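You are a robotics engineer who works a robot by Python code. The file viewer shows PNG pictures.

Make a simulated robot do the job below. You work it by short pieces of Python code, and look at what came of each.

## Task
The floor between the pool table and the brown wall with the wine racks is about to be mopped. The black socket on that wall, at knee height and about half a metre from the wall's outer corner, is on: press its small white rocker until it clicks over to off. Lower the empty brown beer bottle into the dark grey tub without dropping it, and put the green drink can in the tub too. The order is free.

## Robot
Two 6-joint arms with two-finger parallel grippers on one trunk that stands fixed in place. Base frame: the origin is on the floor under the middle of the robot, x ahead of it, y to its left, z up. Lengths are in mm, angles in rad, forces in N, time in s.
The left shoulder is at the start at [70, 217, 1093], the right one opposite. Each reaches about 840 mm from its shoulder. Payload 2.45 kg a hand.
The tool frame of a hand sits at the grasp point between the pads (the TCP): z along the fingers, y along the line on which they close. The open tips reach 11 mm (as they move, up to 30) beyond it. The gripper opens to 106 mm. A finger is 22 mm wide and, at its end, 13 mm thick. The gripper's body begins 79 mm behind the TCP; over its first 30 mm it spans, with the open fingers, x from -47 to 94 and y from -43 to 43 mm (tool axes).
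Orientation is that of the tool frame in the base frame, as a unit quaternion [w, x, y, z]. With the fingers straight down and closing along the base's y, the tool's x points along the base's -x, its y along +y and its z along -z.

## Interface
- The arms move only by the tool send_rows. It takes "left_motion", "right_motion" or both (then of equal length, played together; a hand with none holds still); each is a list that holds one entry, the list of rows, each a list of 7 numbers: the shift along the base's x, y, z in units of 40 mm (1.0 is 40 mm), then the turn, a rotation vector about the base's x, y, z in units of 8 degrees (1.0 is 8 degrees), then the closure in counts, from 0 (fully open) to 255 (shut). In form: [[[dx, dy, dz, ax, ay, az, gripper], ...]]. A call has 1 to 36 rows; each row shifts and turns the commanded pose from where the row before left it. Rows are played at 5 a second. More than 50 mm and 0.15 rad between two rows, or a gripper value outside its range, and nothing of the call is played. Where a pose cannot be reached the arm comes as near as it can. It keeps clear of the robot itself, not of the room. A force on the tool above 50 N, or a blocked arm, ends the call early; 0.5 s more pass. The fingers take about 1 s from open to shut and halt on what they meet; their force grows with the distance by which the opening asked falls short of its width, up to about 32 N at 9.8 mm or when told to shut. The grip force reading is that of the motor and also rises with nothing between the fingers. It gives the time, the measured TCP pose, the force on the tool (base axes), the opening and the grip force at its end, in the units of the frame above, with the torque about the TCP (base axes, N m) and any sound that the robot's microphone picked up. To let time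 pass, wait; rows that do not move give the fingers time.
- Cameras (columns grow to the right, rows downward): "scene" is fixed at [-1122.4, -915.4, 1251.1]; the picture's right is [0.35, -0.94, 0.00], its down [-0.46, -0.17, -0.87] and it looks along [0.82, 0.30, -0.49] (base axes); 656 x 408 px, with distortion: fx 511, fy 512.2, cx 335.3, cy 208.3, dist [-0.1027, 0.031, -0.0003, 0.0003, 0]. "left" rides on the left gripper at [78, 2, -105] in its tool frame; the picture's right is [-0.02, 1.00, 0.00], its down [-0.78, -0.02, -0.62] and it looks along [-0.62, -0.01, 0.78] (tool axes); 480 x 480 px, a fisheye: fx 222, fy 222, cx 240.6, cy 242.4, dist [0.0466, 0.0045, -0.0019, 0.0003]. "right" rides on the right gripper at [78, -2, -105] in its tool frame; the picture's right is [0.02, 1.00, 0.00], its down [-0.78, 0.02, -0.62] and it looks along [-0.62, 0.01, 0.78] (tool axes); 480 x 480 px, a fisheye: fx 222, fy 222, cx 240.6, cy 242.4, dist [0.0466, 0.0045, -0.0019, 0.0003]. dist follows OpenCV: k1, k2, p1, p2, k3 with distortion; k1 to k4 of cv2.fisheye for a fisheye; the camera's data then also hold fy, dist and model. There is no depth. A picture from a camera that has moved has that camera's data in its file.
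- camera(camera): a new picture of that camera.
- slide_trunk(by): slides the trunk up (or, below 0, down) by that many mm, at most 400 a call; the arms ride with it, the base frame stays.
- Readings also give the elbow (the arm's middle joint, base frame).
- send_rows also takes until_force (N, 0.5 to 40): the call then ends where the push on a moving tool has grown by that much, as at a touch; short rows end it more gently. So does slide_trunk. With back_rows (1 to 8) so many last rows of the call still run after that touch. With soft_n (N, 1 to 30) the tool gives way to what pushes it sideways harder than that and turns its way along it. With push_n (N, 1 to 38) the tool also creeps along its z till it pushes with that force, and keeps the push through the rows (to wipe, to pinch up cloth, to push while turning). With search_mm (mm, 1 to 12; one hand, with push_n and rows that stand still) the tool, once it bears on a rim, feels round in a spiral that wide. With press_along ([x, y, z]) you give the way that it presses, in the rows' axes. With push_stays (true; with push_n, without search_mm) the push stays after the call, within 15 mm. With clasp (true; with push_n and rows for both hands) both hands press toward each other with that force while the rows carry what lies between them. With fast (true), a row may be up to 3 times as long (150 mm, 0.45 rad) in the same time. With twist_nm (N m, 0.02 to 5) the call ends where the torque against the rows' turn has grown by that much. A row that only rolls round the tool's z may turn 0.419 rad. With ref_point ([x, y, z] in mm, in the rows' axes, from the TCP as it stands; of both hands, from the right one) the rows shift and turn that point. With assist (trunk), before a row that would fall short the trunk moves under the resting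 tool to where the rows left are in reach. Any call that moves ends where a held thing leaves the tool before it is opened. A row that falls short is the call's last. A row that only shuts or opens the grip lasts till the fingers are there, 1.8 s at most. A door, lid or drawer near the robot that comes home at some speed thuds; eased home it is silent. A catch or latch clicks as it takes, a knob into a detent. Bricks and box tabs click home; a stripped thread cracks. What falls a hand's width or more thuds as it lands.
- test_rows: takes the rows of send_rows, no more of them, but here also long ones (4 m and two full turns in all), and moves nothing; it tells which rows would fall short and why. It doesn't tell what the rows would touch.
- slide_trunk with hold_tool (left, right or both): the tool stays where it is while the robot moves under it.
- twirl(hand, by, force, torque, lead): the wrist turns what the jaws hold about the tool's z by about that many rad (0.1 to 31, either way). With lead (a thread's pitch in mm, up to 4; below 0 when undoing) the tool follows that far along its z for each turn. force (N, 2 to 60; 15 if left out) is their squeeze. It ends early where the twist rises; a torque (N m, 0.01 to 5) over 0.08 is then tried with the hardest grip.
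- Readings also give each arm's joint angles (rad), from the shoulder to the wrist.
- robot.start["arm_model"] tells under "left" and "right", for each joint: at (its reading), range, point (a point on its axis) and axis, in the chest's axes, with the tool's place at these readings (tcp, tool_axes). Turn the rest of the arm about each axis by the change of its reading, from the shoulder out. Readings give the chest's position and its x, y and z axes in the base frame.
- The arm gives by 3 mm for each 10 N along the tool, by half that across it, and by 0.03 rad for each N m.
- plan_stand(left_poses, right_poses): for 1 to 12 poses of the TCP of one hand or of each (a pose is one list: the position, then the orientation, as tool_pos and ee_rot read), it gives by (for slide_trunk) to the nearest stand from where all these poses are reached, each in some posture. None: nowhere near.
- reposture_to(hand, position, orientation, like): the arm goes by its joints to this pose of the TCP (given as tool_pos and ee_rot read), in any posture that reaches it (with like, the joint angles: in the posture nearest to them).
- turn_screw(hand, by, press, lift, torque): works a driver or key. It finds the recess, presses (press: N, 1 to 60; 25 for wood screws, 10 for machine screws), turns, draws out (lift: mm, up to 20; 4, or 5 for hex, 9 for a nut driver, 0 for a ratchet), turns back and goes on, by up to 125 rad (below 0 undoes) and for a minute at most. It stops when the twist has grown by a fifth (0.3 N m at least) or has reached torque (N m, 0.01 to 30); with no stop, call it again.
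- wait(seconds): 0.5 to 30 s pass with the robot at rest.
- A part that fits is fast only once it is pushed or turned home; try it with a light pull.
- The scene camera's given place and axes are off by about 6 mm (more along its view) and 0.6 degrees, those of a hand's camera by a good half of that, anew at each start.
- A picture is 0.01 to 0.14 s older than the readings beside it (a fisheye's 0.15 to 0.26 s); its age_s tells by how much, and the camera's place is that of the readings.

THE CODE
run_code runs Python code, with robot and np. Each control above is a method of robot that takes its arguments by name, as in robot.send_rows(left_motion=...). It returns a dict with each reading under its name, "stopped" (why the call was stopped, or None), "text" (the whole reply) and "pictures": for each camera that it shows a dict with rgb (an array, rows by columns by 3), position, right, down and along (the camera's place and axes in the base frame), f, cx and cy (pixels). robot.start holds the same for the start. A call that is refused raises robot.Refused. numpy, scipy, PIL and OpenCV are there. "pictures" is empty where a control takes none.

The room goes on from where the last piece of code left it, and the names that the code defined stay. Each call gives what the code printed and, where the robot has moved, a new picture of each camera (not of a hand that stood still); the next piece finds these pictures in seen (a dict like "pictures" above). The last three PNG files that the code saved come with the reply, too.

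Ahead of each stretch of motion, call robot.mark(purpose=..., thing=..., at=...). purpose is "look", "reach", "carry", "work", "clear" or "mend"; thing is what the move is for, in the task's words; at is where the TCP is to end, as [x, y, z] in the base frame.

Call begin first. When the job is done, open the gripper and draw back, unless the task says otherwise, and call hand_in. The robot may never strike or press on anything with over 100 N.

Request:
begin()

```text
The code runs in /workdir/runs/start0.
clock: 0.0
left_tool_pos: [423.2, 214.6, 655.0]
left_ee_rot: [-0.001, 0.0, 1.0, 0.001]
left_ft_force: [-1.0, -0.2, -0.5]
left_wrist_torque: [-0.02, 0.0, -0.02]
left_width: 105.8
left_gripper_force: 0.0
left_joint angles: [0.023, 0.0, 0.0, 1.876, 0.0, -1.899, 0.0]
left_elbow: [106.8, 215.9, 798.0]
right_tool_pos: [341.1, -445.5, 653.4]
right_ee_rot: [-0.001, 0.0, 1.0, 0.001]
right_ft_force: [0.2, 0.0, 0.4]
right_wrist_torque: [-0.02, -0.01, 0.01]
right_width: 105.8
right_gripper_force: 0.0
right_joint angles: [-0.588, 1.422, 0.0, 1.869, 1.243, -1.054, 0.342]
right_elbow: [70.7, -507.9, 1041.8]
trunk travel left (down, up): [-566.0, 374.0]
chest position: [2.4, -1.7, 1092.1]
chest axes: [[1.0, -0.0002, -0.0019], [0.0002, 1.0, 0.0012], [0.0019, -0.0012, 1.0]]
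at 0 s; pictures: scene, right, left
```

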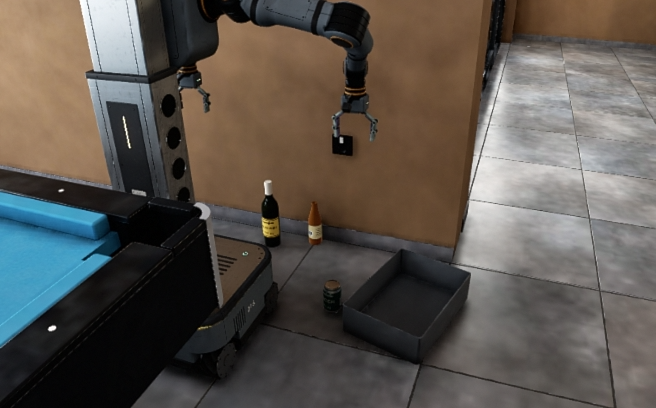

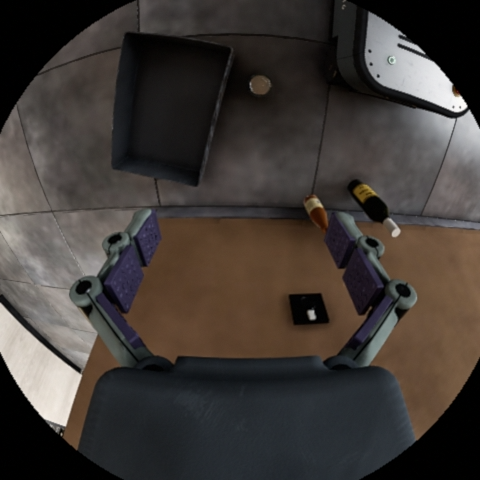

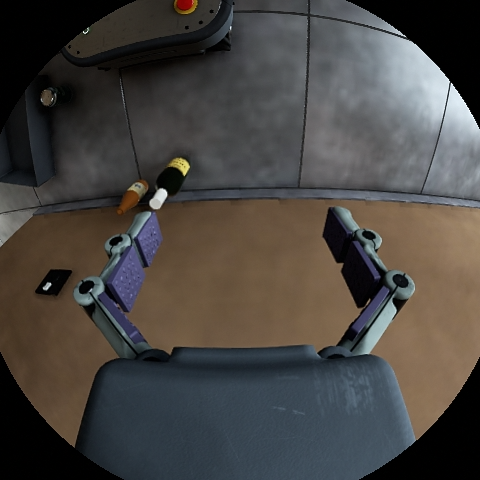

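```python
import cv2, json
from PIL import Image
st=robot.start
print(st.keys())
print(st['text'])
print(st['arm_model'])
P=st['pictures']
for k,v in P.items():
    print(k,{a:b for a,b in v.items() if a!='rgb'})
def up(img,name,box=None,s=3):
    im=Image.fromarray(img)
    if box: im=im.crop(box)
    im=im.resize((int(im.width*s),int(im.height*s)),Image.BICUBIC); im.save(name)
up(P['scene']['rgb'],'a.png',(220,110,500,380),4)
up(P['right']['rgb'],'b.png',None,2.5)
up(P['left']['rgb'],'c.png',None,2.5)
```

```text
dict_keys(['stopped', 'text', 'clock', 'left_tool_pos', 'left_ee_rot', 'left_ft_force', 'left_wrist_torque', 'left_width', 'left_gripper_force', 'left_joint angles', 'left_elbow', 'right_tool_pos', 'right_ee_rot', 'right_ft_force', 'right_wrist_torque', 'right_width', 'right_gripper_force', 'right_joint angles', 'right_elbow', 'trunk travel left (down, up)', 'chest position', 'chest axes', 'pictures', 'arm_model'])
clock: 0.0
left_tool_pos: [423.2, 214.6, 655.0]
left_ee_rot: [-0.001, 0.0, 1.0, 0.001]
left_ft_force: [-1.0, -0.2, -0.5]
left_wrist_torque: [-0.02, 0.0, -0.02]
left_width: 105.8
left_gripper_force: 0.0
left_joint angles: [0.023, 0.0, 0.0, 1.876, 0.0, -1.899, 0.0]
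left_elbow: [106.8, 215.9, 798.0]
right_tool_pos: [341.1, -445.5, 653.4]
right_ee_rot: [-0.001, 0.0, 1.0, 0.001]
right_ft_force: [0.2, 0.0, 0.4]
right_wrist_torque: [-0.02, -0.01, 0.01]
right_width: 105.8
right_gripper_force: 0.0
right_joint angles: [-0.588, 1.422, 0.0, 1.869, 1.243, -1.054, 0.342]
right_elbow: [70.7, -507.9, 1041.8]
trunk travel left (down, up): [-566.0, 374.0]
chest position: [2.4, -1.7, 1092.1]
chest axes: [[1.0, -0.0002, -0.0019], [0.0002, 1.0, 0.0012], [0.0019, -0.0012, 1.0]]
{'left': {'at': [0.02321, 0.0007, 0.0, 1.87588, 0.00087, -1.89822, 0.00035], 'range': [[-1.15192, 2.96706], [-0.40143, 2.56563], [0.0, 0.0], [0.03491, 2.51327], [-2.86234, 2.86234], [-2.00713, 0.95993], [-3.00197, 3.00197]], 'point': [[67.9, 149.0, 0.4], [67.9, 218.0, 0.3], [70.2, 217.9, -88.9], [105.0, 217.8, -296.5], [212.2, 217.8, -291.0], [419.6, 217.9, -219.9], [419.7, 217.8, -274.9]], 'axis': [[0.0, -1.0, 0.0012], [0.9997, 0.0, 0.0251], [0.0, 0.0, 0.0], [0.0, -1.0, 0.0005], [-0.946, -0.0002, -0.3243], [-0.0003, -1.0, 0.0013], [-0.0028, 0.0013, 1.0]], 'slides': [False, False, False, False, False, False, False], 'tcp': [420.2, 217.6, -436.9], 'tool_axes': [[-1.0, 0.0, -0.0028], [0.0, 1.0, -0.0013], [0.0028, -0.0013, -1.0]]}, 'right': {'at': [-0.58765, 1.42262, 0.0, 1.86977, 1.24215, -1.05383, 0.34156], 'range': [[-1.15192, 2.96706], [-0.40143, 2.56563], [0.0, 0.0], [0.03491, 2.51327], [-2.86234, 2.86234], [-2.00713, 0.95993], [-3.00197, 3.00197]], 'point': [[67.9, -146.4, 0.7], [67.9, -215.4, 0.8], [60.6, -303.7, -10.1], [68.3, -509.8, -51.8], [157.9, -507.8, -110.8], [337.7, -444.0, -218.8], [337.9, -444.1, -273.8]], 'axis': [[0.0, -1.0, 0.0012], [-0.8333, 0.0007, 0.5528], [0.0, 0.0, 0.0], [0.5467, -0.1466, 0.8244], [0.8204, 0.2907, -0.4924], [0.3349, -0.9422, 0.0018], [0.0026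, -0.001, -1.0]], 'slides': [False, False, False, False, False, False, False], 'tcp': [338.3, -444.3, -435.8], 'tool_axes': [[-1.0, 0.0, -0.0026], [0.0, 1.0, -0.001], [0.0026, -0.001, -1.0]]}}
scene {'position': array([-1122.4,  -915.4,  1251.1]), 'right': array([ 0.3474, -0.9377,  0.    ]), 'down': array([-0.46  , -0.1704, -0.8714]), 'along': array([ 0.8172,  0.3027, -0.4905]), 'f': 511.0, 'cx': 335.3, 'cy': 208.3, 'fy': 512.2, 'dist': array([-0.1027,  0.031 , -0.0003,  0.0003,  0.    ]), 'model': 'radial', 'age_s': 0.055}
right {'position': array([ 263.2, -448.3,  759.8]), 'right': array([-0.0217,  0.9998,  0.0015]), 'down': array([0.7836, 0.0162, 0.6211]), 'along': array([ 0.6209,  0.0147, -0.7837]), 'f': 222.0, 'cx': 240.6, 'cy': 242.4, 'fy': 222.0, 'dist': array([ 0.0466,  0.0045, -0.0019,  0.0003]), 'model': 'fisheye', 'age_s': 0.25}
left {'position': array([346. , 216.3, 758.3]), 'right': array([ 2.120e-02,  9.998e-01, -2.000e-04]), 'down': array([ 0.7837, -0.0166,  0.6209]), 'along': array([ 0.6207, -0.0134, -0.7839]), 'f': 222.0, 'cx': 240.6, 'cy': 242.4, 'fy': 222.0, 'dist': array([ 0.0466,  0.0045, -0.0019,  0.0003]), 'model': 'fisheye', 'age_s': 0.208}
at 0 s; pictures: a.png, b.png, c.png
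```

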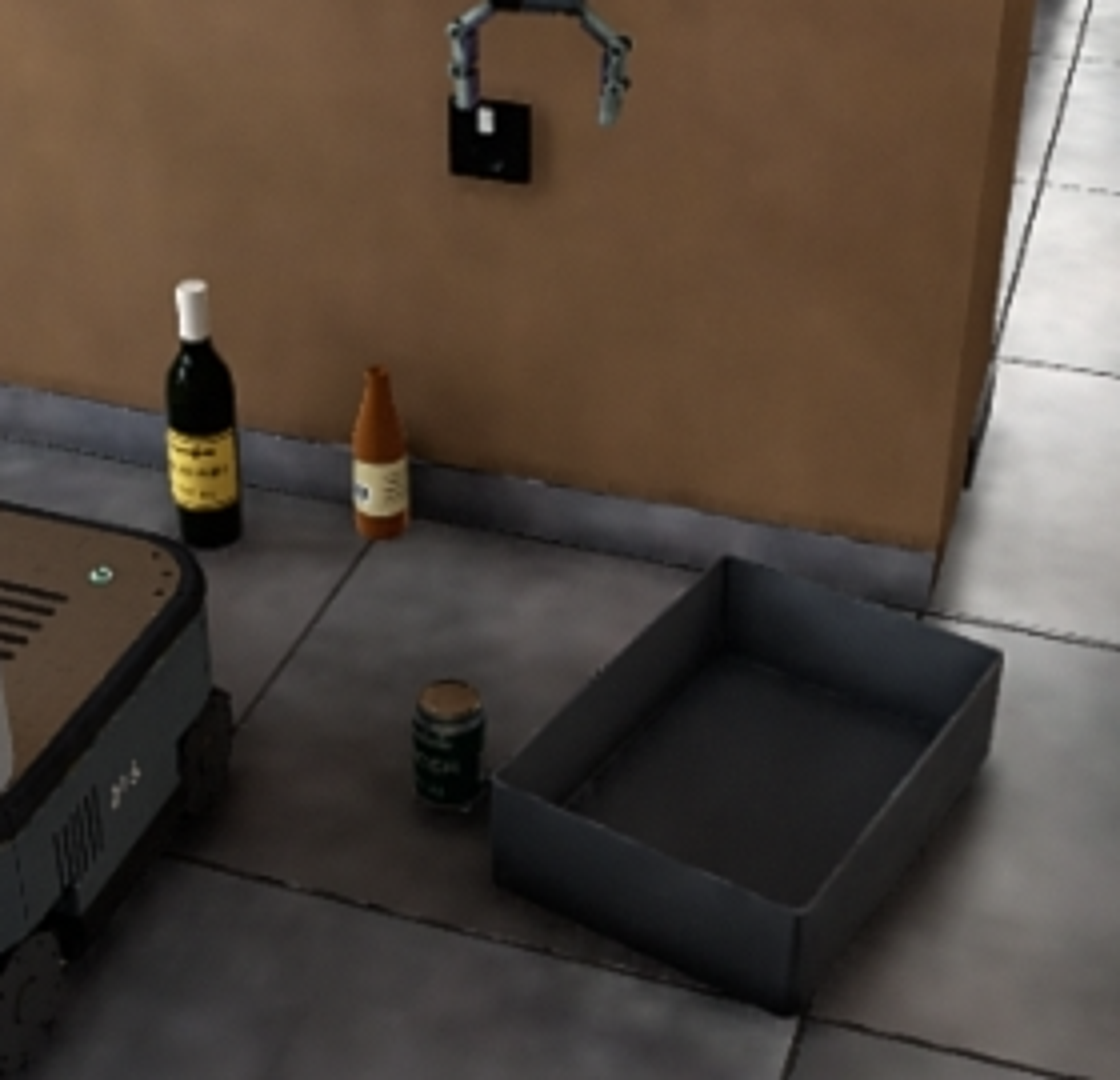

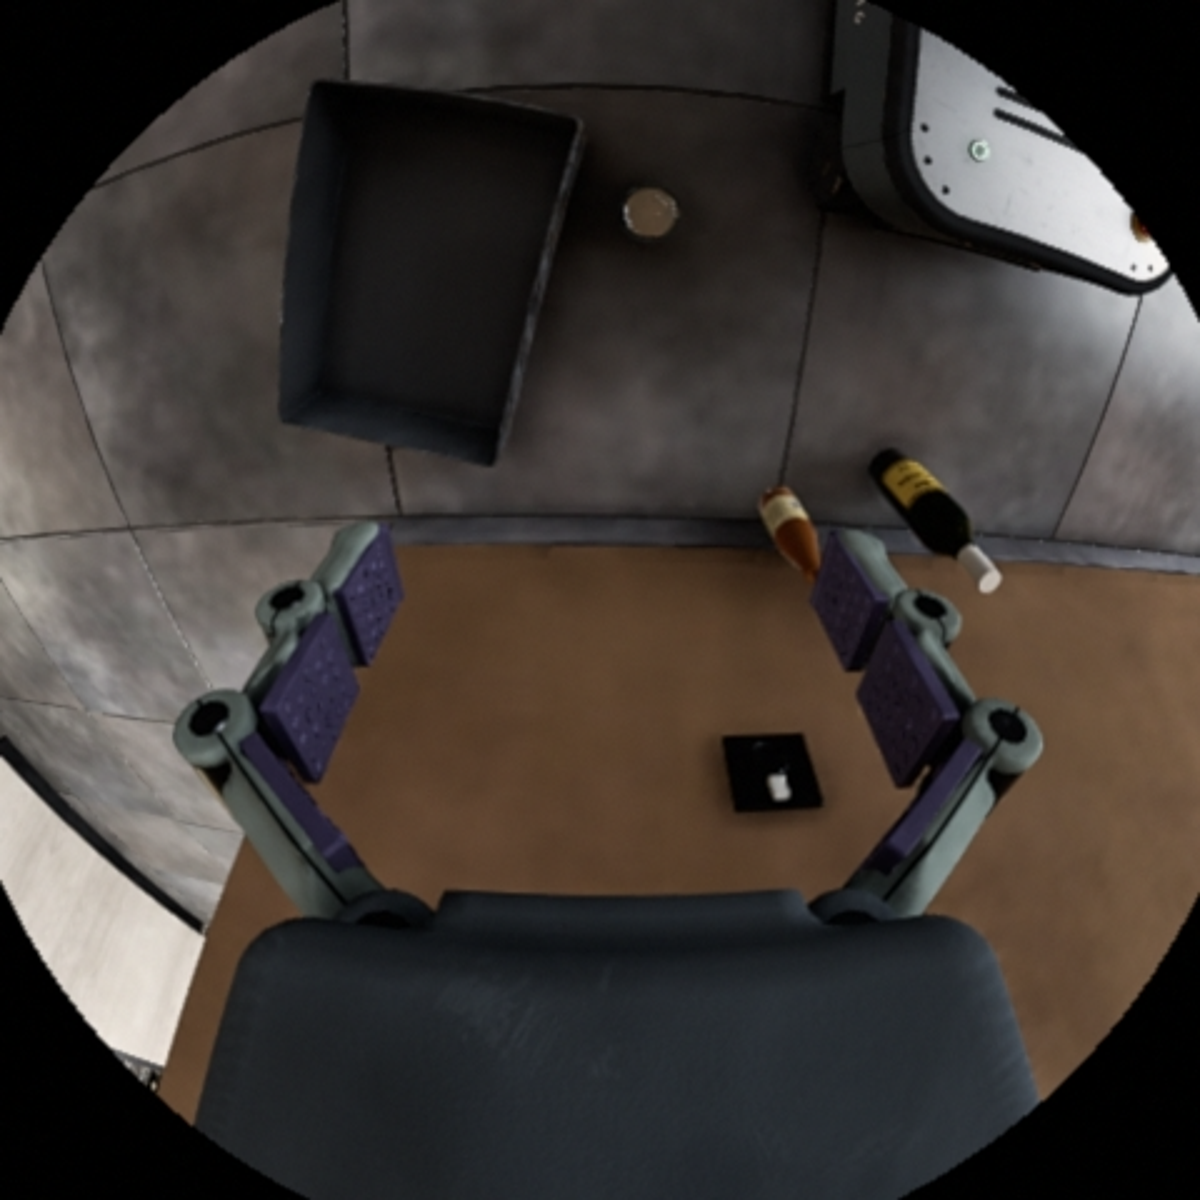

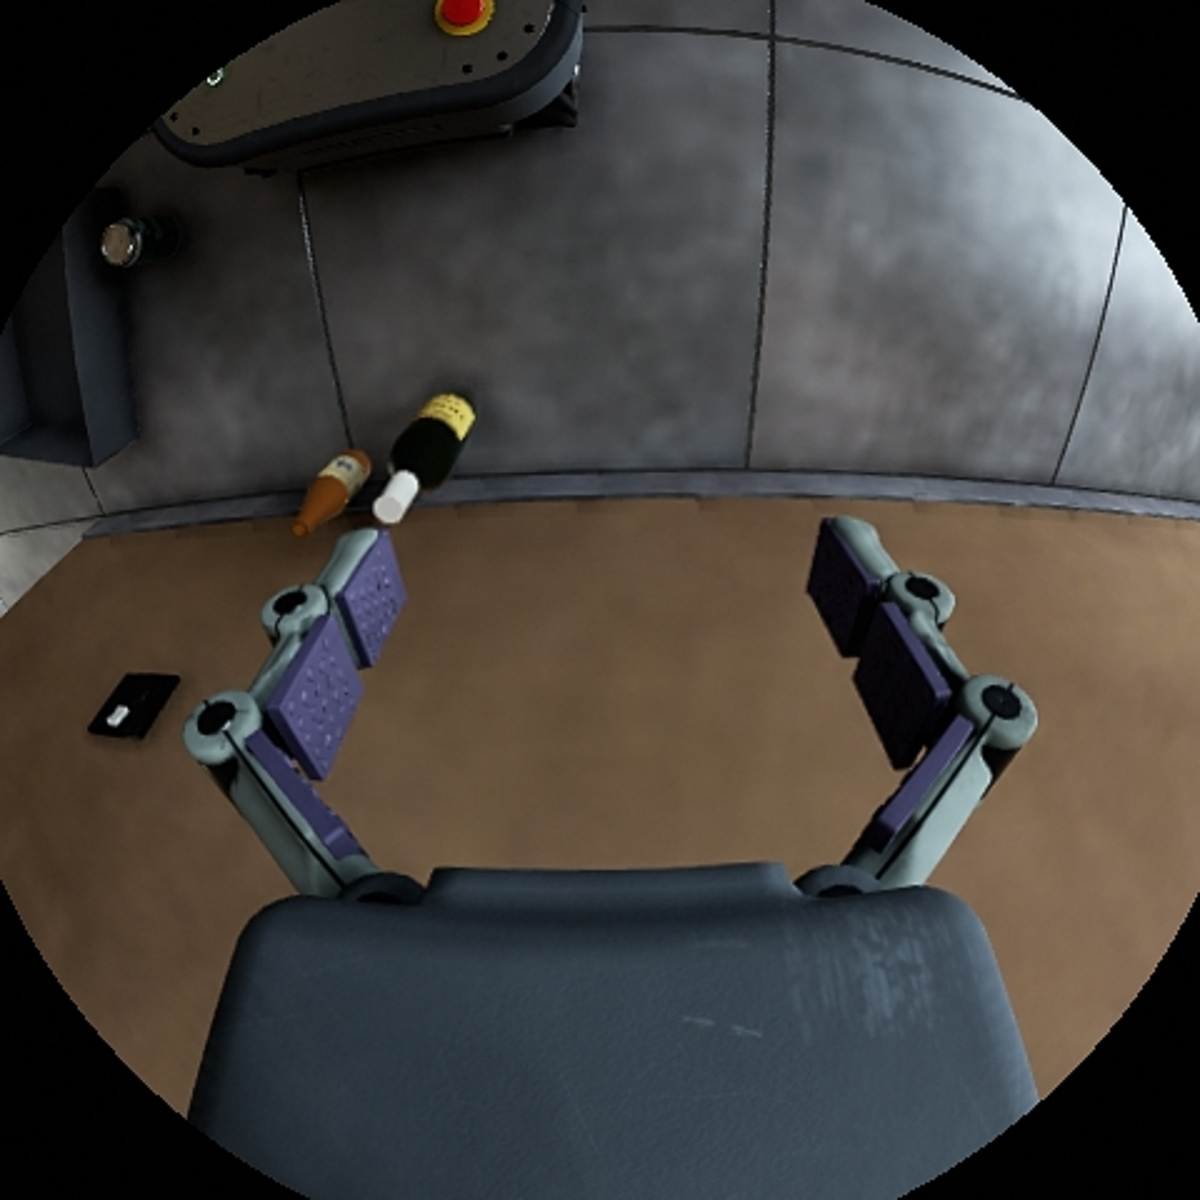

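```python
from scipy.spatial.transform import Rotation as Rot
def Km(c): return np.array([[c['f'],0,c['cx']],[0,c.get('fy',c['f']),c['cy']],[0,0,1.]])
def Rc(c): return np.stack([c['right'],c['down'],c['along']],1)
def ray(c,uv):
    p=np.array([[uv]],float)
    if c['model']=='fisheye':
        # manual
        x=(uv[0]-c['cx'])/c['f']; y=(uv[1]-c['cy'])/c['fy']; td=np.hypot(x,y); k=c['dist']; t=td
        for _ in range(20):
            t-= (t*(1+k[0]*t**2+k[1]*t**4+k[2]*t**6+k[3]*t**8)-td)/(1+3*k[0]*t**2+5*k[1]*t**4+7*k[2]*t**6+9*k[3]*t**8)
        d=np.array([np.sin(t)*x/max(td,1e-9),np.sin(t)*y/max(td,1e-9),np.cos(t)])
    else:
        q=cv2.undistortPoints(p,Km(c),np.array(c['dist']))[0,0]; d=np.array([q[0],q[1],1.])
    d=Rc(c)@d
    return np.array(c['position'],float),d/np.linalg.norm(d)
def proj(c,X):
    X=np.atleast_2d(np.array(X,float)); q=(X-c['position'])@Rc(c)
    if c['model']=='fisheye':
        r=np.hypot(q[:,0],q[:,1]); t=np.arctan2(r,q[:,2]); k=c['dist']; td=t*(1+k[0]*t**2+k[1]*t**4+k[2]*t**6+k[3]*t**8)
        return np.stack([c['cx']+c['f']*td*q[:,0]/r,c['cy']+c['fy']*td*q[:,1]/r],1).squeeze()
    return cv2.projectPoints(q,np.zeros(3),np.zeros(3),Km(c),np.array(c['dist']))[0].squeeze()
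def onz(c,uv,z=0):
    o,d=ray(c,uv); return o+d*(z-o[2])/d[2]
def onx(c,uv,x):
    o,d=ray(c,uv); return o+d*(x-o[0])/d[0]
def tri(obs):
    A=np.zeros((3,3));b=np.zeros(3)
    rs=[ray(c,uv) for c,uv in obs]
    for o,d in rs:
        M=np.eye(3)-np.outer(d,d);A+=M;b+=M@o
    X=np.linalg.solve(A,b)
    return X.round(1),[round(float(np.linalg.norm(np.cross(X-o,d))),1) for o,d in rs]
S,R,L=P['scene'],P['right'],P['left']
s=lambda x,y:(220+(x+.5)/4-.5,110+(y+.5)/4-.5)
h=lambda x,y:((x+.5)/2.5-.5,(y+.5)/2.5-.5)
print('rocker',tri([(S,s(486,120)),(R,h(779,786)),(L,h(118,715))]))
print('rocker RL',tri([(R,h(779,786)),(L,h(118,715))]))
print('beer top',tri([(S,s(376,371)),(L,h(300,528))]))
print('wine top',tri([(S,s(192,286)),(L,h(388,511)),(R,h(989,581))]))
print('can top',tri([(S,s(450,697)),(L,h(120,243)),(R,h(650,212))]))
print('tub rim corners')
print(tri([(S,s(497,775)),(R,h(582,120))]))
print(tri([(S,s(726,557)),(R,h(495,464)),(L,h(92,466))]))
print(tri([(S,s(1002,652)),(R,h(280,420))]))
print(tri([(S,s(800,912)),(R,h(314,82))]))
print('tub floor corners',onz(S,s(795,1015)),onz(S,s(494,880)),onz(S,s(990,750)))
print('wall foot',onz(S,s(930,612)),onz(S,s(420,525)),onz(R,h(600,514)),onz(L,h(750,468)),onz(L,h(1055,485)))
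print('beer foot',onz(S,s(382,540)), 'wine foot',onz(S,s(212,548)),'can foot',onz(S,s(448,812)))
print('socket corners',tri([(S,s(530,183)),(R,h(723,736)),(L,h(127,673))]),tri([(S,s(450,175)),(R,h(804,734)),(L,h(180,676))]),tri([(S,s(530,103)),(R,h(735,811)),(L,h(88,733))]))
up(R['rgb'],'a.png',(275,275,345,345),14)
up(S['rgb'],'b.png',(320,120,370,170),18)
up(L['rgb'],'c.png',(20,250,90,320),14)
```

```text
rocker (array([ 683. , -275.1,  489.7]), [3.7, 2.8, 3.1])
rocker RL (array([ 684.8, -277.5,  489.7]), [1.9, 1.9])
beer top (array([ 647.7, -164. ,  203.1]), [4.7, 4.7])
wine top (array([576.1,  10.9, 307.1]), [5.2, 6.3, 1.5])
can top (array([ 249.8, -396.1,  112.5]), [1.5, 4.6, 4.9])
tub rim corners
(array([ 150.3, -472.3,  123.6]), [2.5, 2.5])
(array([ 545.1, -576.7,  125. ]), [3.7, 3.0, 6.4])
(array([ 468.5, -855.8,  127.5]), [0.8, 0.8])
(array([  76.6, -752. ,  123.4]), [0.3, 0.3])
tub floor corners [  88.71428487 -756.52786749    0.        ] [ 155.19524945 -471.57272534    0.        ] [ 486.61401249 -859.77926115    0.        ]
wall foot [ 695.74698937 -767.96510695    0.        ] [ 666.58298897 -201.66252347    0.        ] [ 681.42308711 -441.55610288    0.        ] [685.15753411 431.02418444   0.        ] [ 683.27969654 1026.61976692    0.        ]
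beer foot [ 623.56653832 -173.23647356    0.        ] wine foot [543.15892824  -3.39951885   0.        ] can foot [ 225.59885633 -401.65515797    0.        ]
socket corners (array([ 689.8, -318.6,  424.6]), [2.1, 1.6, 2.6]) (array([ 690.3, -232.9,  422.9]), [4.4, 1.1, 4.0]) (array([ 692.8, -317.8,  509.4]), [3.4, 3.3, 3.5])
at 0 s; pictures: a.png, b.png, c.png
```

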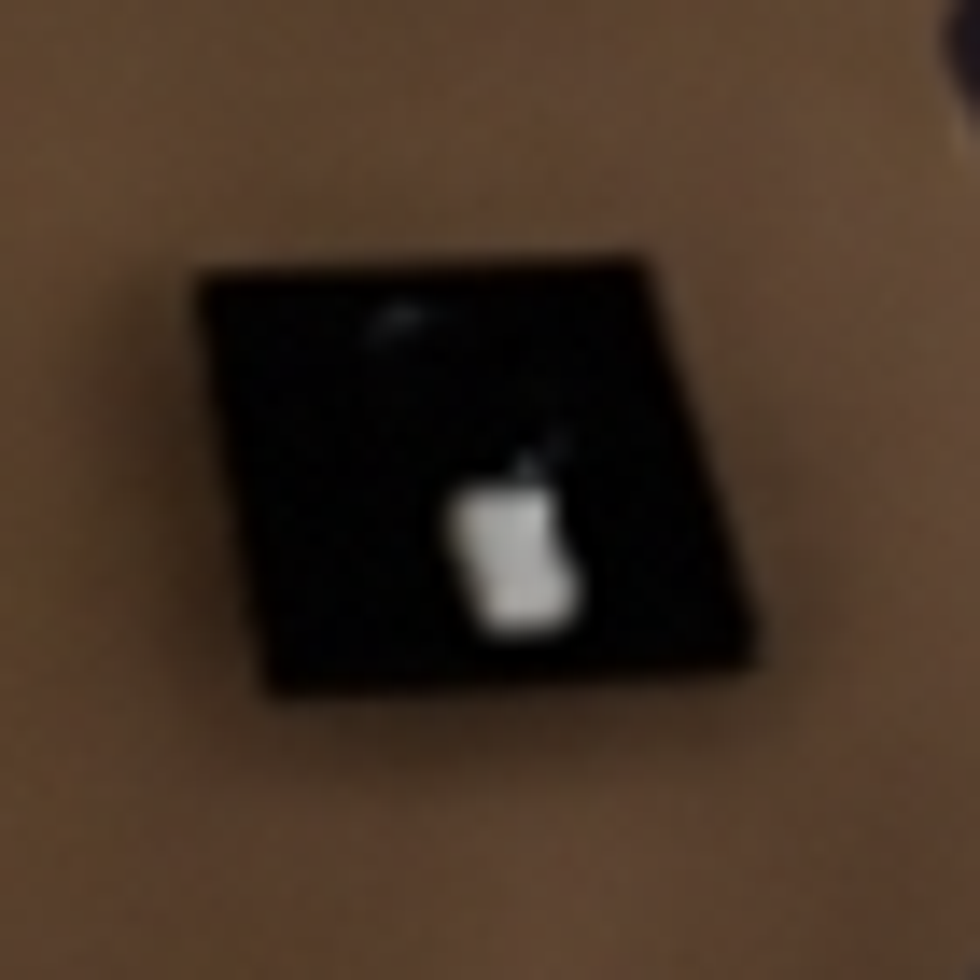

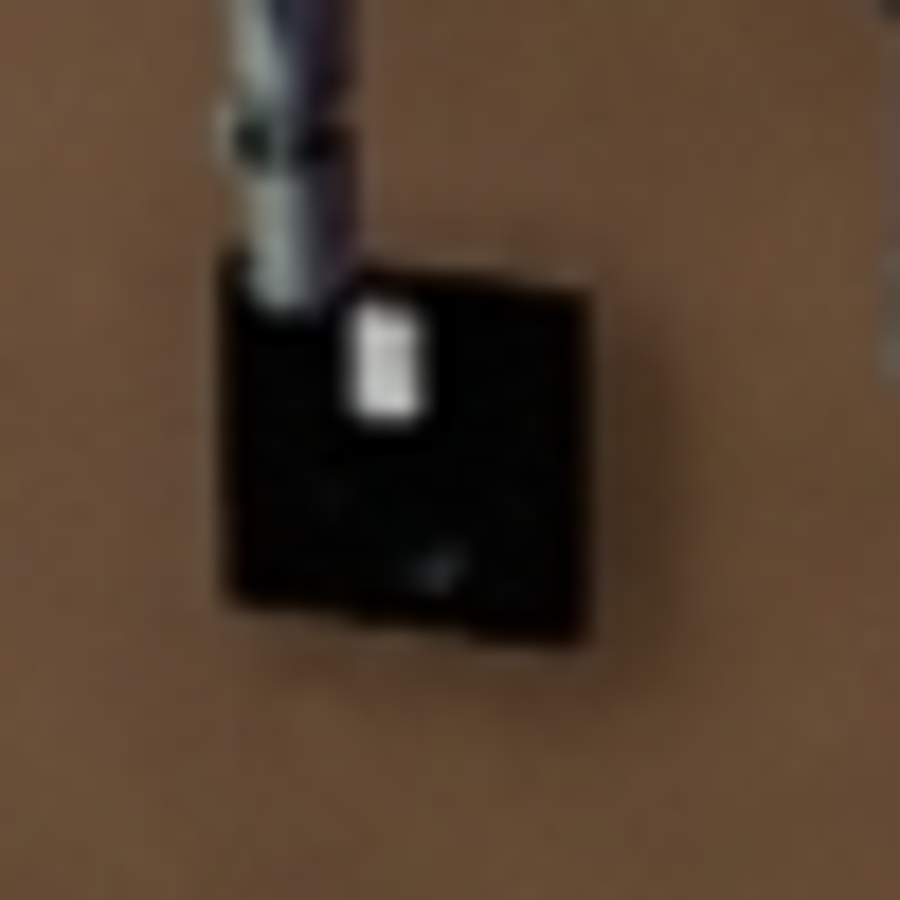

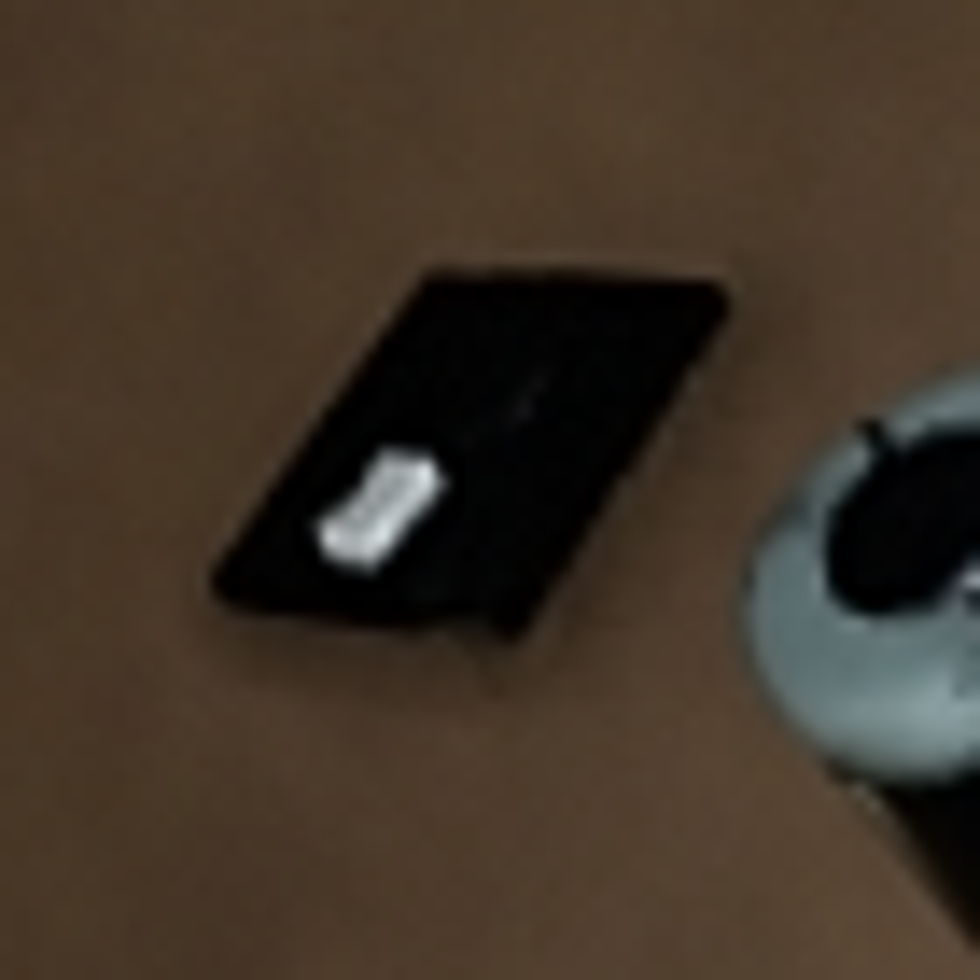

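```python
np.set_printoptions(precision=3,suppress=True,linewidth=160)
R0=Rot.from_quat([0,1,0,0])
def ori(tilt,yaw=0,roll=0):
    return Rot.from_euler('z',yaw,degrees=True)*Rot.from_euler('y',-tilt,degrees=True)*R0*Rot.from_euler('z',roll,degrees=True)
def wq(r):
    q=r.as_quat(); return [float(q[3]),float(q[0]),float(q[1]),float(q[2])]
def rq(q): return Rot.from_quat([q[1],q[2],q[3],q[0]])
def pose(p,r): return [float(v) for v in p]+wq(r)
print(ori(60).as_matrix())
AM=st['arm_model']
def fk(q,side='right',chest=np.array([2.4,-1.7,1092.1])):
    m=AM[side]; Rr=np.eye(3); t=np.zeros(3); pts=[]
    for i in range(7):
        a=np.array(m['axis'][i]); p=np.array(m['point'][i]); pts.append(Rr@p+t+chest)
        if np.linalg.norm(a)<.5: continue
        Ri=Rot.from_rotvec(a/np.linalg.norm(a)*(q[i]-m['at'][i])).as_matrix()
        t=Rr@(p-Ri@p)+t; Rr=Rr@Ri
    return Rr@np.array(m['tcp'])+t+chest, Rr@np.array(m['tool_axes']).T, np.array(pts)
from scipy.optimize import least_squares
idx=[0,1,3,4,5,6]
def ik(p,r,dz,q0,side='right'):
    ch=np.array([2.4,-1.7,1092.1+dz]); rg=np.array(AM[side]['range'])[idx]
    def f(x):
        q=np.zeros(7);q[idx]=x; a,b,_=fk(q,side,ch)
        return np.r_[a-p,200*(Rot.from_matrix(b)*r.inv()).as_rotvec()]
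    so=least_squares(f,np.clip(np.array(q0)[idx],rg[:,0]+1e-4,rg[:,1]-1e-4),bounds=(rg[:,0],rg[:,1]))
    q=np.zeros(7);q[idx]=so.x
    return q,np.linalg.norm(so.fun),fk(q,side,ch)[2]
poses={'rocker':([655,-276,505],ori(60)),'bottle':([650,-167,88],ori(50)),'bplace':([420,-700,95],ori(50,-35)),'can':([250,-396,75],ori(0,-15)),'cplace':([240,-645,80],ori(0,-15))}
for k,(p,r) in poses.items():
    print(k,robot.plan_stand(right_poses=[pose(p,r)])['text'])
print(robot.plan_stand(right_poses=[pose(p,r) for p,r in poses.values()])['text'])
for dz in (-300,-400,-480,-540):
    print(dz)
    for k,(p,r) in poses.items():
        q,e,pts=ik(np.array(p),r,dz,st['right_joint angles']); print('  ',k,q,round(e,1),pts[3].round(),pts[5].round())
```

```text
[[-0.5    0.     0.866]
 [ 0.     1.     0.   ]
 [-0.866  0.    -0.5  ]]
rocker by: -200.0
bottle by: None
bplace by: -500.0
can by: -400.0
cplace by: -500.0
by: None
-300
   rocker [ 0.205  0.224  0.     1.768  0.188 -0.923  0.055] 0.0 [ 159. -284.  515.] [ 467. -276.  613.]
   bottle [ 0.55  -0.067  0.     0.191  0.595  0.079 -0.61 ] 77.6 [ 251. -197.  556.] [ 447. -176.  299.]
   bplace [ 0.281  0.57   0.     0.191 -0.282  0.148  0.955] 85.4 [ 169. -378.  561.] [ 275. -552.  310.]
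   can [-0.259  0.386  0.     1.087  0.496 -0.874  0.031] 0.0 [  29. -329.  519.] [ 250. -396.  292.]
   cplace [ 0.184  0.661  0.     0.191  1.049 -0.643 -0.791] 44.6 [ 143. -400.  568.] [ 222. -598.  324.]
-400
   rocker [ 0.354  0.269  0.     1.902  0.222 -1.201  0.094] 0.0 [ 198. -297.  434.] [ 467. -276.  613.]
   bottle [ 0.626 -0.082  0.     0.191 -2.176 -0.094  2.159] 1.7 [ 268. -193.  470.] [ 483. -167.  229.]
   bplace [ 0.317  0.653  0.     0.19   2.544 -0.24  -1.864] 13.5 [ 172. -398.  478.] [ 283. -594.  245.]
   can [-0.512  0.597  0.     1.602  0.589 -1.086  0.281] 0.0 [ -24. -385.  464.] [ 250. -396.  292.]
   cplace [-0.076  0.84   0.     0.641  1.144 -0.956 -0.559] 0.0 [  85. -439.  493.] [ 240. -645.  297.]
-480
   rocker [ 0.534  0.283  0.     1.935  0.25  -1.411  0.102] 0.0 [ 242. -301.  382.] [ 467. -276.  613.]
   bottle [ 0.274 -0.104  0.     1.041 -0.198 -0.449  0.121] 0.0 [ 179. -186.  336.] [ 484. -167.  227.]
   bplace [-0.151  0.846  0.     0.917  0.806 -0.161  0.269] 0.0 [  70. -440.  414.] [ 284. -605.  234.]
   can [-0.701  0.94   0.     1.901  0.773 -1.09   0.561] 0.0 [ -20. -458.  460.] [ 250. -396.  292.]
   cplace [-0.526  1.154  0.     1.11   1.457 -0.923 -0.274] 0.0 [  36. -489.  494.] [ 240. -645.  297.]
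-540
   rocker [-0.334  2.566  0.     1.977 -0.112 -0.233  2.685] 39.9 [ 180. -379.  779.] [ 443. -325.  599.]
   bottle [ 0.217 -0.124  0.     1.306 -0.16  -0.655  0.053] 0.0 [ 163. -181.  271.] [ 484. -167.  227.]
   bplace [-0.395  1.068  0.     1.201  0.424 -0.242  0.954] 0.0 [  43. -478.  410.] [ 284. -605.  234.]
   can [-0.956  1.571  0.     2.063  0.989 -0.798  1.005] 10.3 [  87. -515.  529.] [ 260. -389.  286.]
   cplace [-0.97   1.571  0.     1.213  2.05  -0.731 -0.328] 13.7 [  87. -515.  529.] [ 252. -655.  289.]
at 0 s; pictures: scene
```

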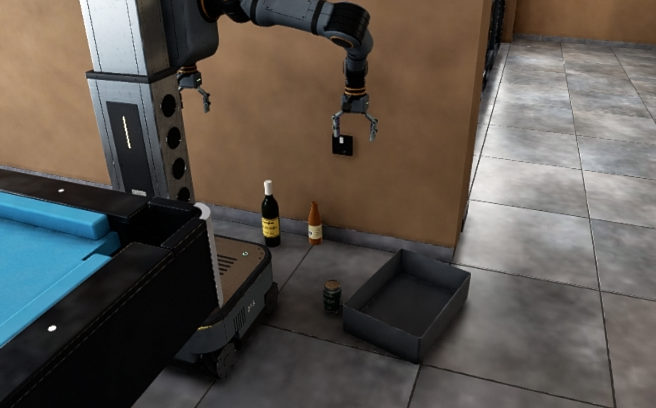

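```python
print('base button',tri([(S,s(101,575)),(R,h(979,150)),(L,h(214,77))]))
print('base corner pts',[onz(R,h(*p),270).round() for p in [(885,130),(900,200),(960,245),(1130,292)]])
for z in (90,110,130,170):
  for yaw in (0,15,30):
    out=[]
    for tilt in (20,30,35,40,45,50,60):
        out.append((tilt,robot.plan_stand(right_poses=[pose([650,-167,z],ori(tilt,yaw))])['by']))
    print(z,yaw,out)
up(S['rgb'],'b.png',(290,190,340,255),16)
up(L['rgb'],'c.png',(105,150,200,225),11)
```

```text
base button (array([ 144.1, -115.5,  249.5]), [4.5, 3.9, 7.7])
base corner pts [array([ 152., -220.,  270.]), array([ 209., -198.,  270.]), array([ 235., -131.,  270.]), array([223., 100., 270.])]
90 0 [(20, -500.0), (30, -500.0), (35, -500.0), (40, -500.0), (45, None), (50, None), (60, None)]
90 15 [(20, -500.0), (30, -500.0), (35, -500.0), (40, -500.0), (45, -500.0), (50, None), (60, None)]
90 30 [(20, None), (30, -500.0), (35, -500.0), (40, -500.0), (45, -500.0), (50, -500.0), (60, -500.0)]
110 0 [(20, -500.0), (30, -500.0), (35, -500.0), (40, -500.0), (45, -500.0), (50, None), (60, None)]
110 15 [(20, -500.0), (30, -500.0), (35, -500.0), (40, -500.0), (45, -500.0), (50, None), (60, None)]
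110 30 [(20, -500.0), (30, -500.0), (35, -500.0), (40, -500.0), (45, -500.0), (50, -500.0), (60, -500.0)]
130 0 [(20, -500.0), (30, -500.0), (35, -500.0), (40, -500.0), (45, -500.0), (50, None), (60, None)]
130 15 [(20, -500.0), (30, -500.0), (35, -500.0), (40, -500.0), (45, -500.0), (50, None), (60, None)]
130 30 [(20, -500.0), (30, -500.0), (35, -500.0), (40, -500.0), (45, -500.0), (50, -500.0), (60, -500.0)]
170 0 [(20, -500.0), (30, -500.0), (35, -500.0), (40, -500.0), (45, -500.0), (50, -500.0), (60, -400.0)]
170 15 [(20, -500.0), (30, -500.0), (35, -500.0), (40, -500.0), (45, -500.0), (50, -500.0), (60, -400.0)]
170 30 [(20, -500.0), (30, -500.0), (35, -500.0), (40, -500.0), (45, -500.0), (50, -500.0), (60, -500.0)]
at 0 s; pictures: scene, b.png, c.png
```

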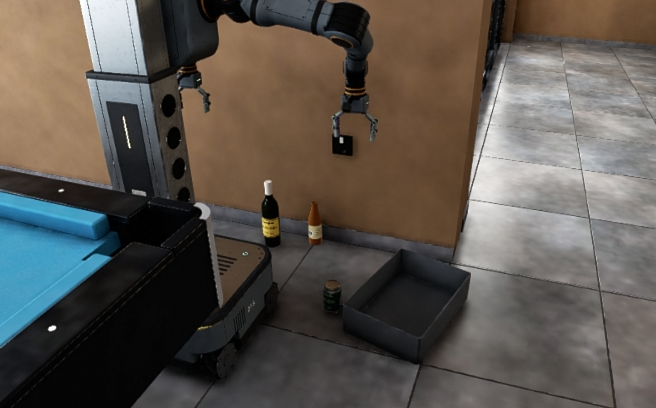

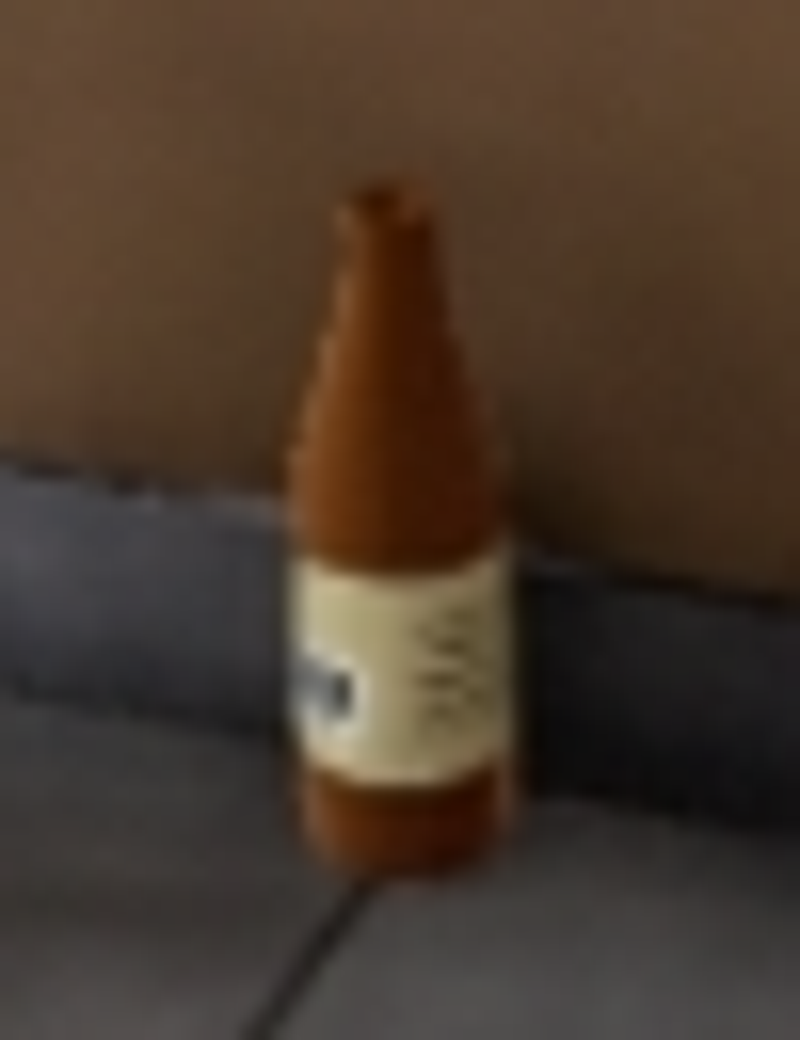

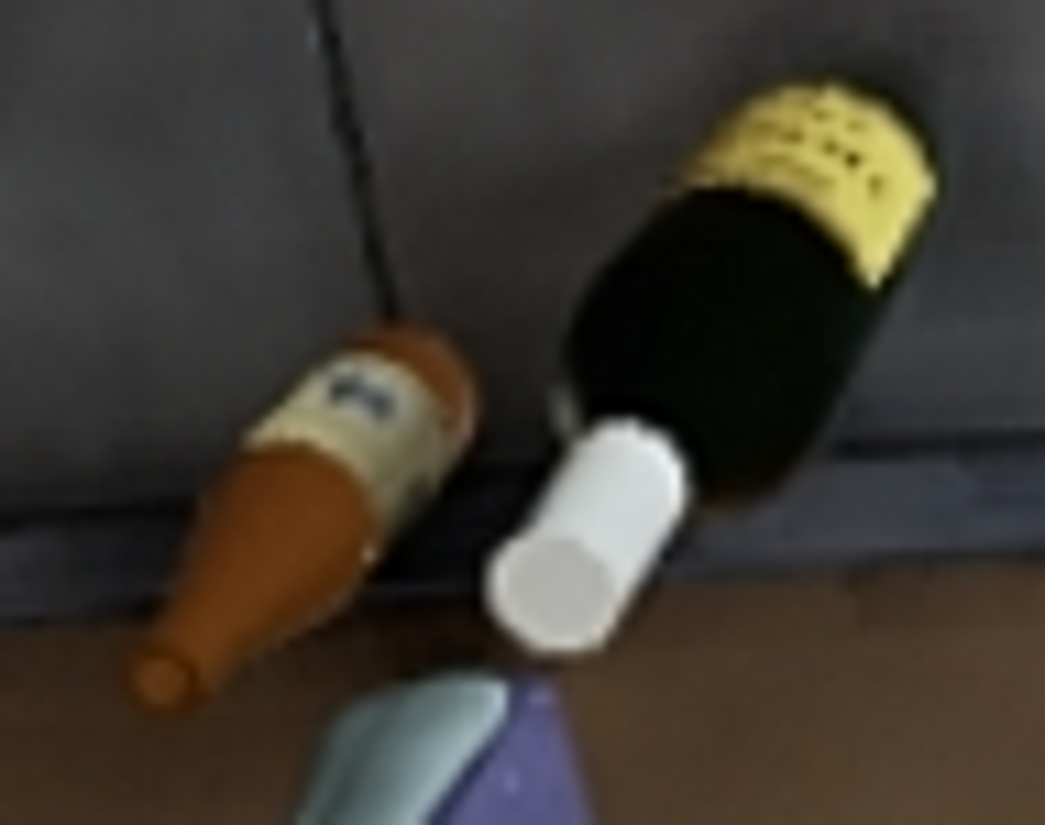

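```python
from scipy.spatial.transform import Slerp
def show(seq,dz,q0=None):
    q=np.array(q0 if q0 is not None else [0.2,0.22,0,1.5,0.19,-0.9,0.05])
    for n,p,r in seq:
        q,e,pts=ik(np.array(p,float),r,dz,q); print('  %-8s'%n,q,round(e,1),'elbow',pts[3].round(),'wrist',pts[5].round())
    return q
for dz in (-130,-160,-200):
    print(dz); 
    seq=[]
    p0=np.array([341,-445.5,653.4+dz]);p1=np.array([590,-276,520])
    for t in np.linspace(0,1,6): seq.append(('t%.1f'%t,p0+(p1-p0)*t,ori(55*t)))
    seq.append(('press',[655,-276,505],ori(55)))
    show(seq,dz,st['right_joint angles'])
for dz in (-420,-440):
    print(dz)
    seq=[('pre',[575,-185,170],ori(45,8)),('grasp',[648,-167,95],ori(45,8)),('lift',[610,-200,200],ori(45,5)),('mid',[540,-450,255],ori(45,-15)),('over',[425,-675,250],ori(45,-20)),('down',[425,-675,100],ori(45,-20)),
     ('back',[340,-644,190],ori(45,-20)),('mid',[290,-520,200],ori(20,-20)),('pre',[250,-396,175],ori(0,-15)),('can',[250,-396,80],ori(0,-15)),('lift',[260,-410,230],ori(0,-15)),('rim',[280,-505,235],ori(0,-15)),('over',[270,-600,225],ori(0,-15)),('down',[270,-600,85],ori(0,-15))]
    show(seq,dz)
```

```text
-130
  t0.0     [-0.547  1.354  0.     1.861  1.201 -1.111  0.317] 0.0 elbow [  62. -508.  893.] wrist [ 341. -445.  740.]
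  t0.2     [-0.388  1.073  0.     1.901  0.925 -1.173  0.314] 0.0 elbow [  44. -479.  820.] wrist [ 349. -412.  736.]
  t0.4     [-0.281  0.815  0.     1.904  0.68  -1.153  0.263] 0.0 elbow [  43. -434.  759.] wrist [ 359. -378.  723.]
  t0.6     [-0.199  0.573  0.     1.863  0.464 -1.053  0.181] 0.0 elbow [  50. -379.  712.] wrist [ 372. -344.  703.]
  t0.8     [-0.123  0.36   0.     1.771  0.295 -0.872  0.092] 0.0 elbow [  66. -322.  683.] wrist [ 389. -310.  677.]
  t1.0     [-0.037  0.188  0.     1.619  0.177 -0.623  0.015] 0.0 elbow [  90. -273.  670.] wrist [ 412. -276.  644.]
  press    [ 0.198  0.142  0.     1.301  0.201 -0.546 -0.073] 0.0 elbow [ 158. -260.  680.] wrist [ 477. -276.  629.]
-160
  t0.0     [-0.547  1.354  0.     1.861  1.201 -1.111  0.317] 0.0 elbow [  62. -508.  863.] wrist [ 341. -445.  710.]
  t0.2     [-0.4    1.111  0.     1.915  0.95  -1.16   0.336] 0.0 elbow [  47. -484.  800.] wrist [ 349. -412.  712.]
  t0.4     [-0.288  0.863  0.     1.933  0.709 -1.159  0.298] 0.0 elbow [  44. -443.  739.] wrist [ 359. -378.  705.]
  t0.6     [-0.199  0.618  0.     1.91   0.488 -1.088  0.22 ] 0.0 elbow [  52. -390.  689.] wrist [ 372. -344.  691.]
  t0.8     [-0.122  0.394  0.     1.84   0.307 -0.935  0.127] 0.0 elbow [  67. -332.  657.] wrist [ 389. -310.  671.]
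  t1.0     [-0.041  0.209  0.     1.713  0.174 -0.712  0.045] 0.0 elbow [  89. -279.  641.] wrist [ 412. -276.  644.]
  press    [ 0.186  0.155  0.     1.409  0.188 -0.639 -0.042] 0.0 elbow [ 154. -263.  650.] wrist [ 477. -276.  629.]
-200
  t0.0     [-0.547  1.354  0.     1.861  1.201 -1.111  0.317] 0.0 elbow [  62. -508.  823.] wrist [ 341. -445.  670.]
  t0.2     [-0.418  1.17   0.     1.933  0.985 -1.136  0.368] 0.0 elbow [  50. -491.  775.] wrist [ 349. -412.  680.]
  t0.4     [-0.297  0.933  0.     1.97   0.751 -1.161  0.348] 0.0 elbow [  47. -456.  715.] wrist [ 359. -378.  681.]
  t0.6     [-0.197  0.683  0.     1.968  0.526 -1.129  0.274] 0.0 elbow [  55. -405.  661.] wrist [ 372. -344.  675.]
  t0.8     [-0.112  0.445  0.     1.921  0.33  -1.018  0.175] 0.0 elbow [  70. -346.  623.] wrist [ 389. -310.  663.]
  t1.0     [-0.031  0.241  0.     1.824  0.179 -0.83   0.081] 0.0 elbow [  91. -288.  603.] wrist [ 412. -276.  644.]
  press    [ 0.186  0.173  0.     1.531  0.181 -0.76  -0.01 ] 0.0 elbow [ 154. -269.  610.] wrist [ 477. -276.  629.]
-420
  pre      [ 0.01  -0.032  0.     1.487  0.116 -0.725 -0.207] 0.0 elbow [ 104. -208.  376.] wrist [ 423. -206.  323.]
  grasp    [ 0.415 -0.052  0.     0.711  0.147 -0.352 -0.255] 0.0 elbow [ 218. -202.  413.] wrist [ 496. -188.  248.]
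  lift     [ 0.115 -0.012  0.     1.46   0.075 -0.796 -0.121] 0.0 elbow [ 135. -214.  381.] wrist [ 457. -213.  353.]
  mid      [-0.133  0.719  0.     1.677  0.383 -0.79   0.475] 0.0 elbow [  70. -413.  447.] wrist [ 392. -410.  408.]
  over     [-0.661  1.365  0.     1.295  1.611 -0.1   -0.026] 0.0 elbow [  57. -509.  607.] wrist [ 281. -622.  403.]
  down     [ 0.204  0.728  0.     0.375  2.034 -0.428 -1.437] 0.0 elbow [ 145. -415.  462.] wrist [ 281. -622.  253.]
  back     [-0.953  1.336  0.     1.39   1.724  0.185 -0.102] 0.0 elbow [  31. -507.  609.] wrist [ 196. -591.  343.]
  mid      [-1.028  1.571  0.     1.779  0.624 -0.469  1.289] 41.9 elbow [  86. -515.  648.] wrist [ 252. -477.  373.]
  pre      [-1.106  1.759  0.     2.028  0.947 -0.576  1.181] 0.0 elbow [ 133. -509.  672.] wrist [ 250. -396.  392.]
  can      [-0.567  0.678  0.     1.703  0.634 -1.111  0.354] 0.0 elbow [ -29. -404.  461.] wrist [ 250. -396.  297.]
  lift     [-0.832  1.571  0.     2.058  1.112 -0.955  0.918] 29.6 elbow [  90. -515.  651.] wrist [ 292. -390.  431.]
  rim      [-0.758  1.571  0.     1.701  1.47  -0.945  0.426] 37.5 elbow [  92. -515.  653.] wrist [ 327. -502.  431.]
  over     [-0.821  1.571  0.     1.35   1.817 -0.865 -0.067] 27.3 elbow [  91. -515.  652.] wrist [ 301. -615.  427.]
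  down     [-0.267  0.896  0.     1.027  1.105 -1.005 -0.238] 0.0 elbow [  50. -450.  486.] wrist [ 270. -600.  302.]
-440
  pre      [ 0.001 -0.034  0.     1.56   0.106 -0.787 -0.197] 0.0 elbow [ 101. -207.  356.] wrist [ 423. -206.  323.]
  grasp    [ 0.359 -0.055  0.     0.864  0.113 -0.448 -0.223] 0.0 elbow [ 203. -201.  385.] wrist [ 496. -188.  248.]
  lift     [ 0.112 -0.012  0.     1.527  0.07  -0.858 -0.114] 0.0 elbow [ 133. -214.  361.] wrist [ 457. -213.  353.]
  mid      [-0.143  0.774  0.     1.73   0.409 -0.827  0.517] 0.0 elbow [  70. -425.  438.] wrist [ 392. -410.  408.]
  over     [-0.874  1.571  0.     1.312  1.238  0.06   0.599] 7.6 elbow [  89. -515.  631.] wrist [ 285. -626.  398.]
  down     [ 0.025  0.785  0.     0.645  1.869 -0.365 -1.112] 0.0 elbow [ 105. -428.  443.] wrist [ 281. -622.  253.]
  back     [-1.152  1.53   0.     1.416  1.808  0.36   0.041] 9.1 elbow [  71. -514.  621.] wrist [ 197. -594.  333.]
  mid      [-0.965  1.571  0.     1.809  0.717 -0.582  1.206] 56.9 elbow [  87. -515.  629.] wrist [ 270. -468.  366.]
  pre      [-0.956  1.571  0.     2.063  0.989 -0.798  1.005] 10.3 elbow [  87. -515.  629.] wrist [ 260. -389.  386.]
  can      [-0.611  0.756  0.     1.779  0.677 -1.118  0.419] 0.0 elbow [ -29. -422.  459.] wrist [ 250. -396.  297.]
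  lift     [-0.773  1.571  0.     2.083  1.145 -1.05   0.916] 39.5 elbow [  92. -515.  633.] wrist [ 304. -383.  427.]
  rim      [-0.697  1.571  0.     1.703  1.485 -1.043  0.42 ] 47.3 elbow [  93. -515.  634.] wrist [ 341. -502.  427.]
  over     [-0.762  1.571  0.     1.329  1.814 -0.963 -0.078] 37.4 elbow [  92. -515.  633.] wrist [ 314. -621.  422.]
  down     [-0.35   0.969  0.     1.123  1.167 -1.004 -0.176] 0.0 elbow [  41. -463.  485.] wrist [ 270. -600.  302.]
at 0 s; pictures: none, as the robot has not moved
```

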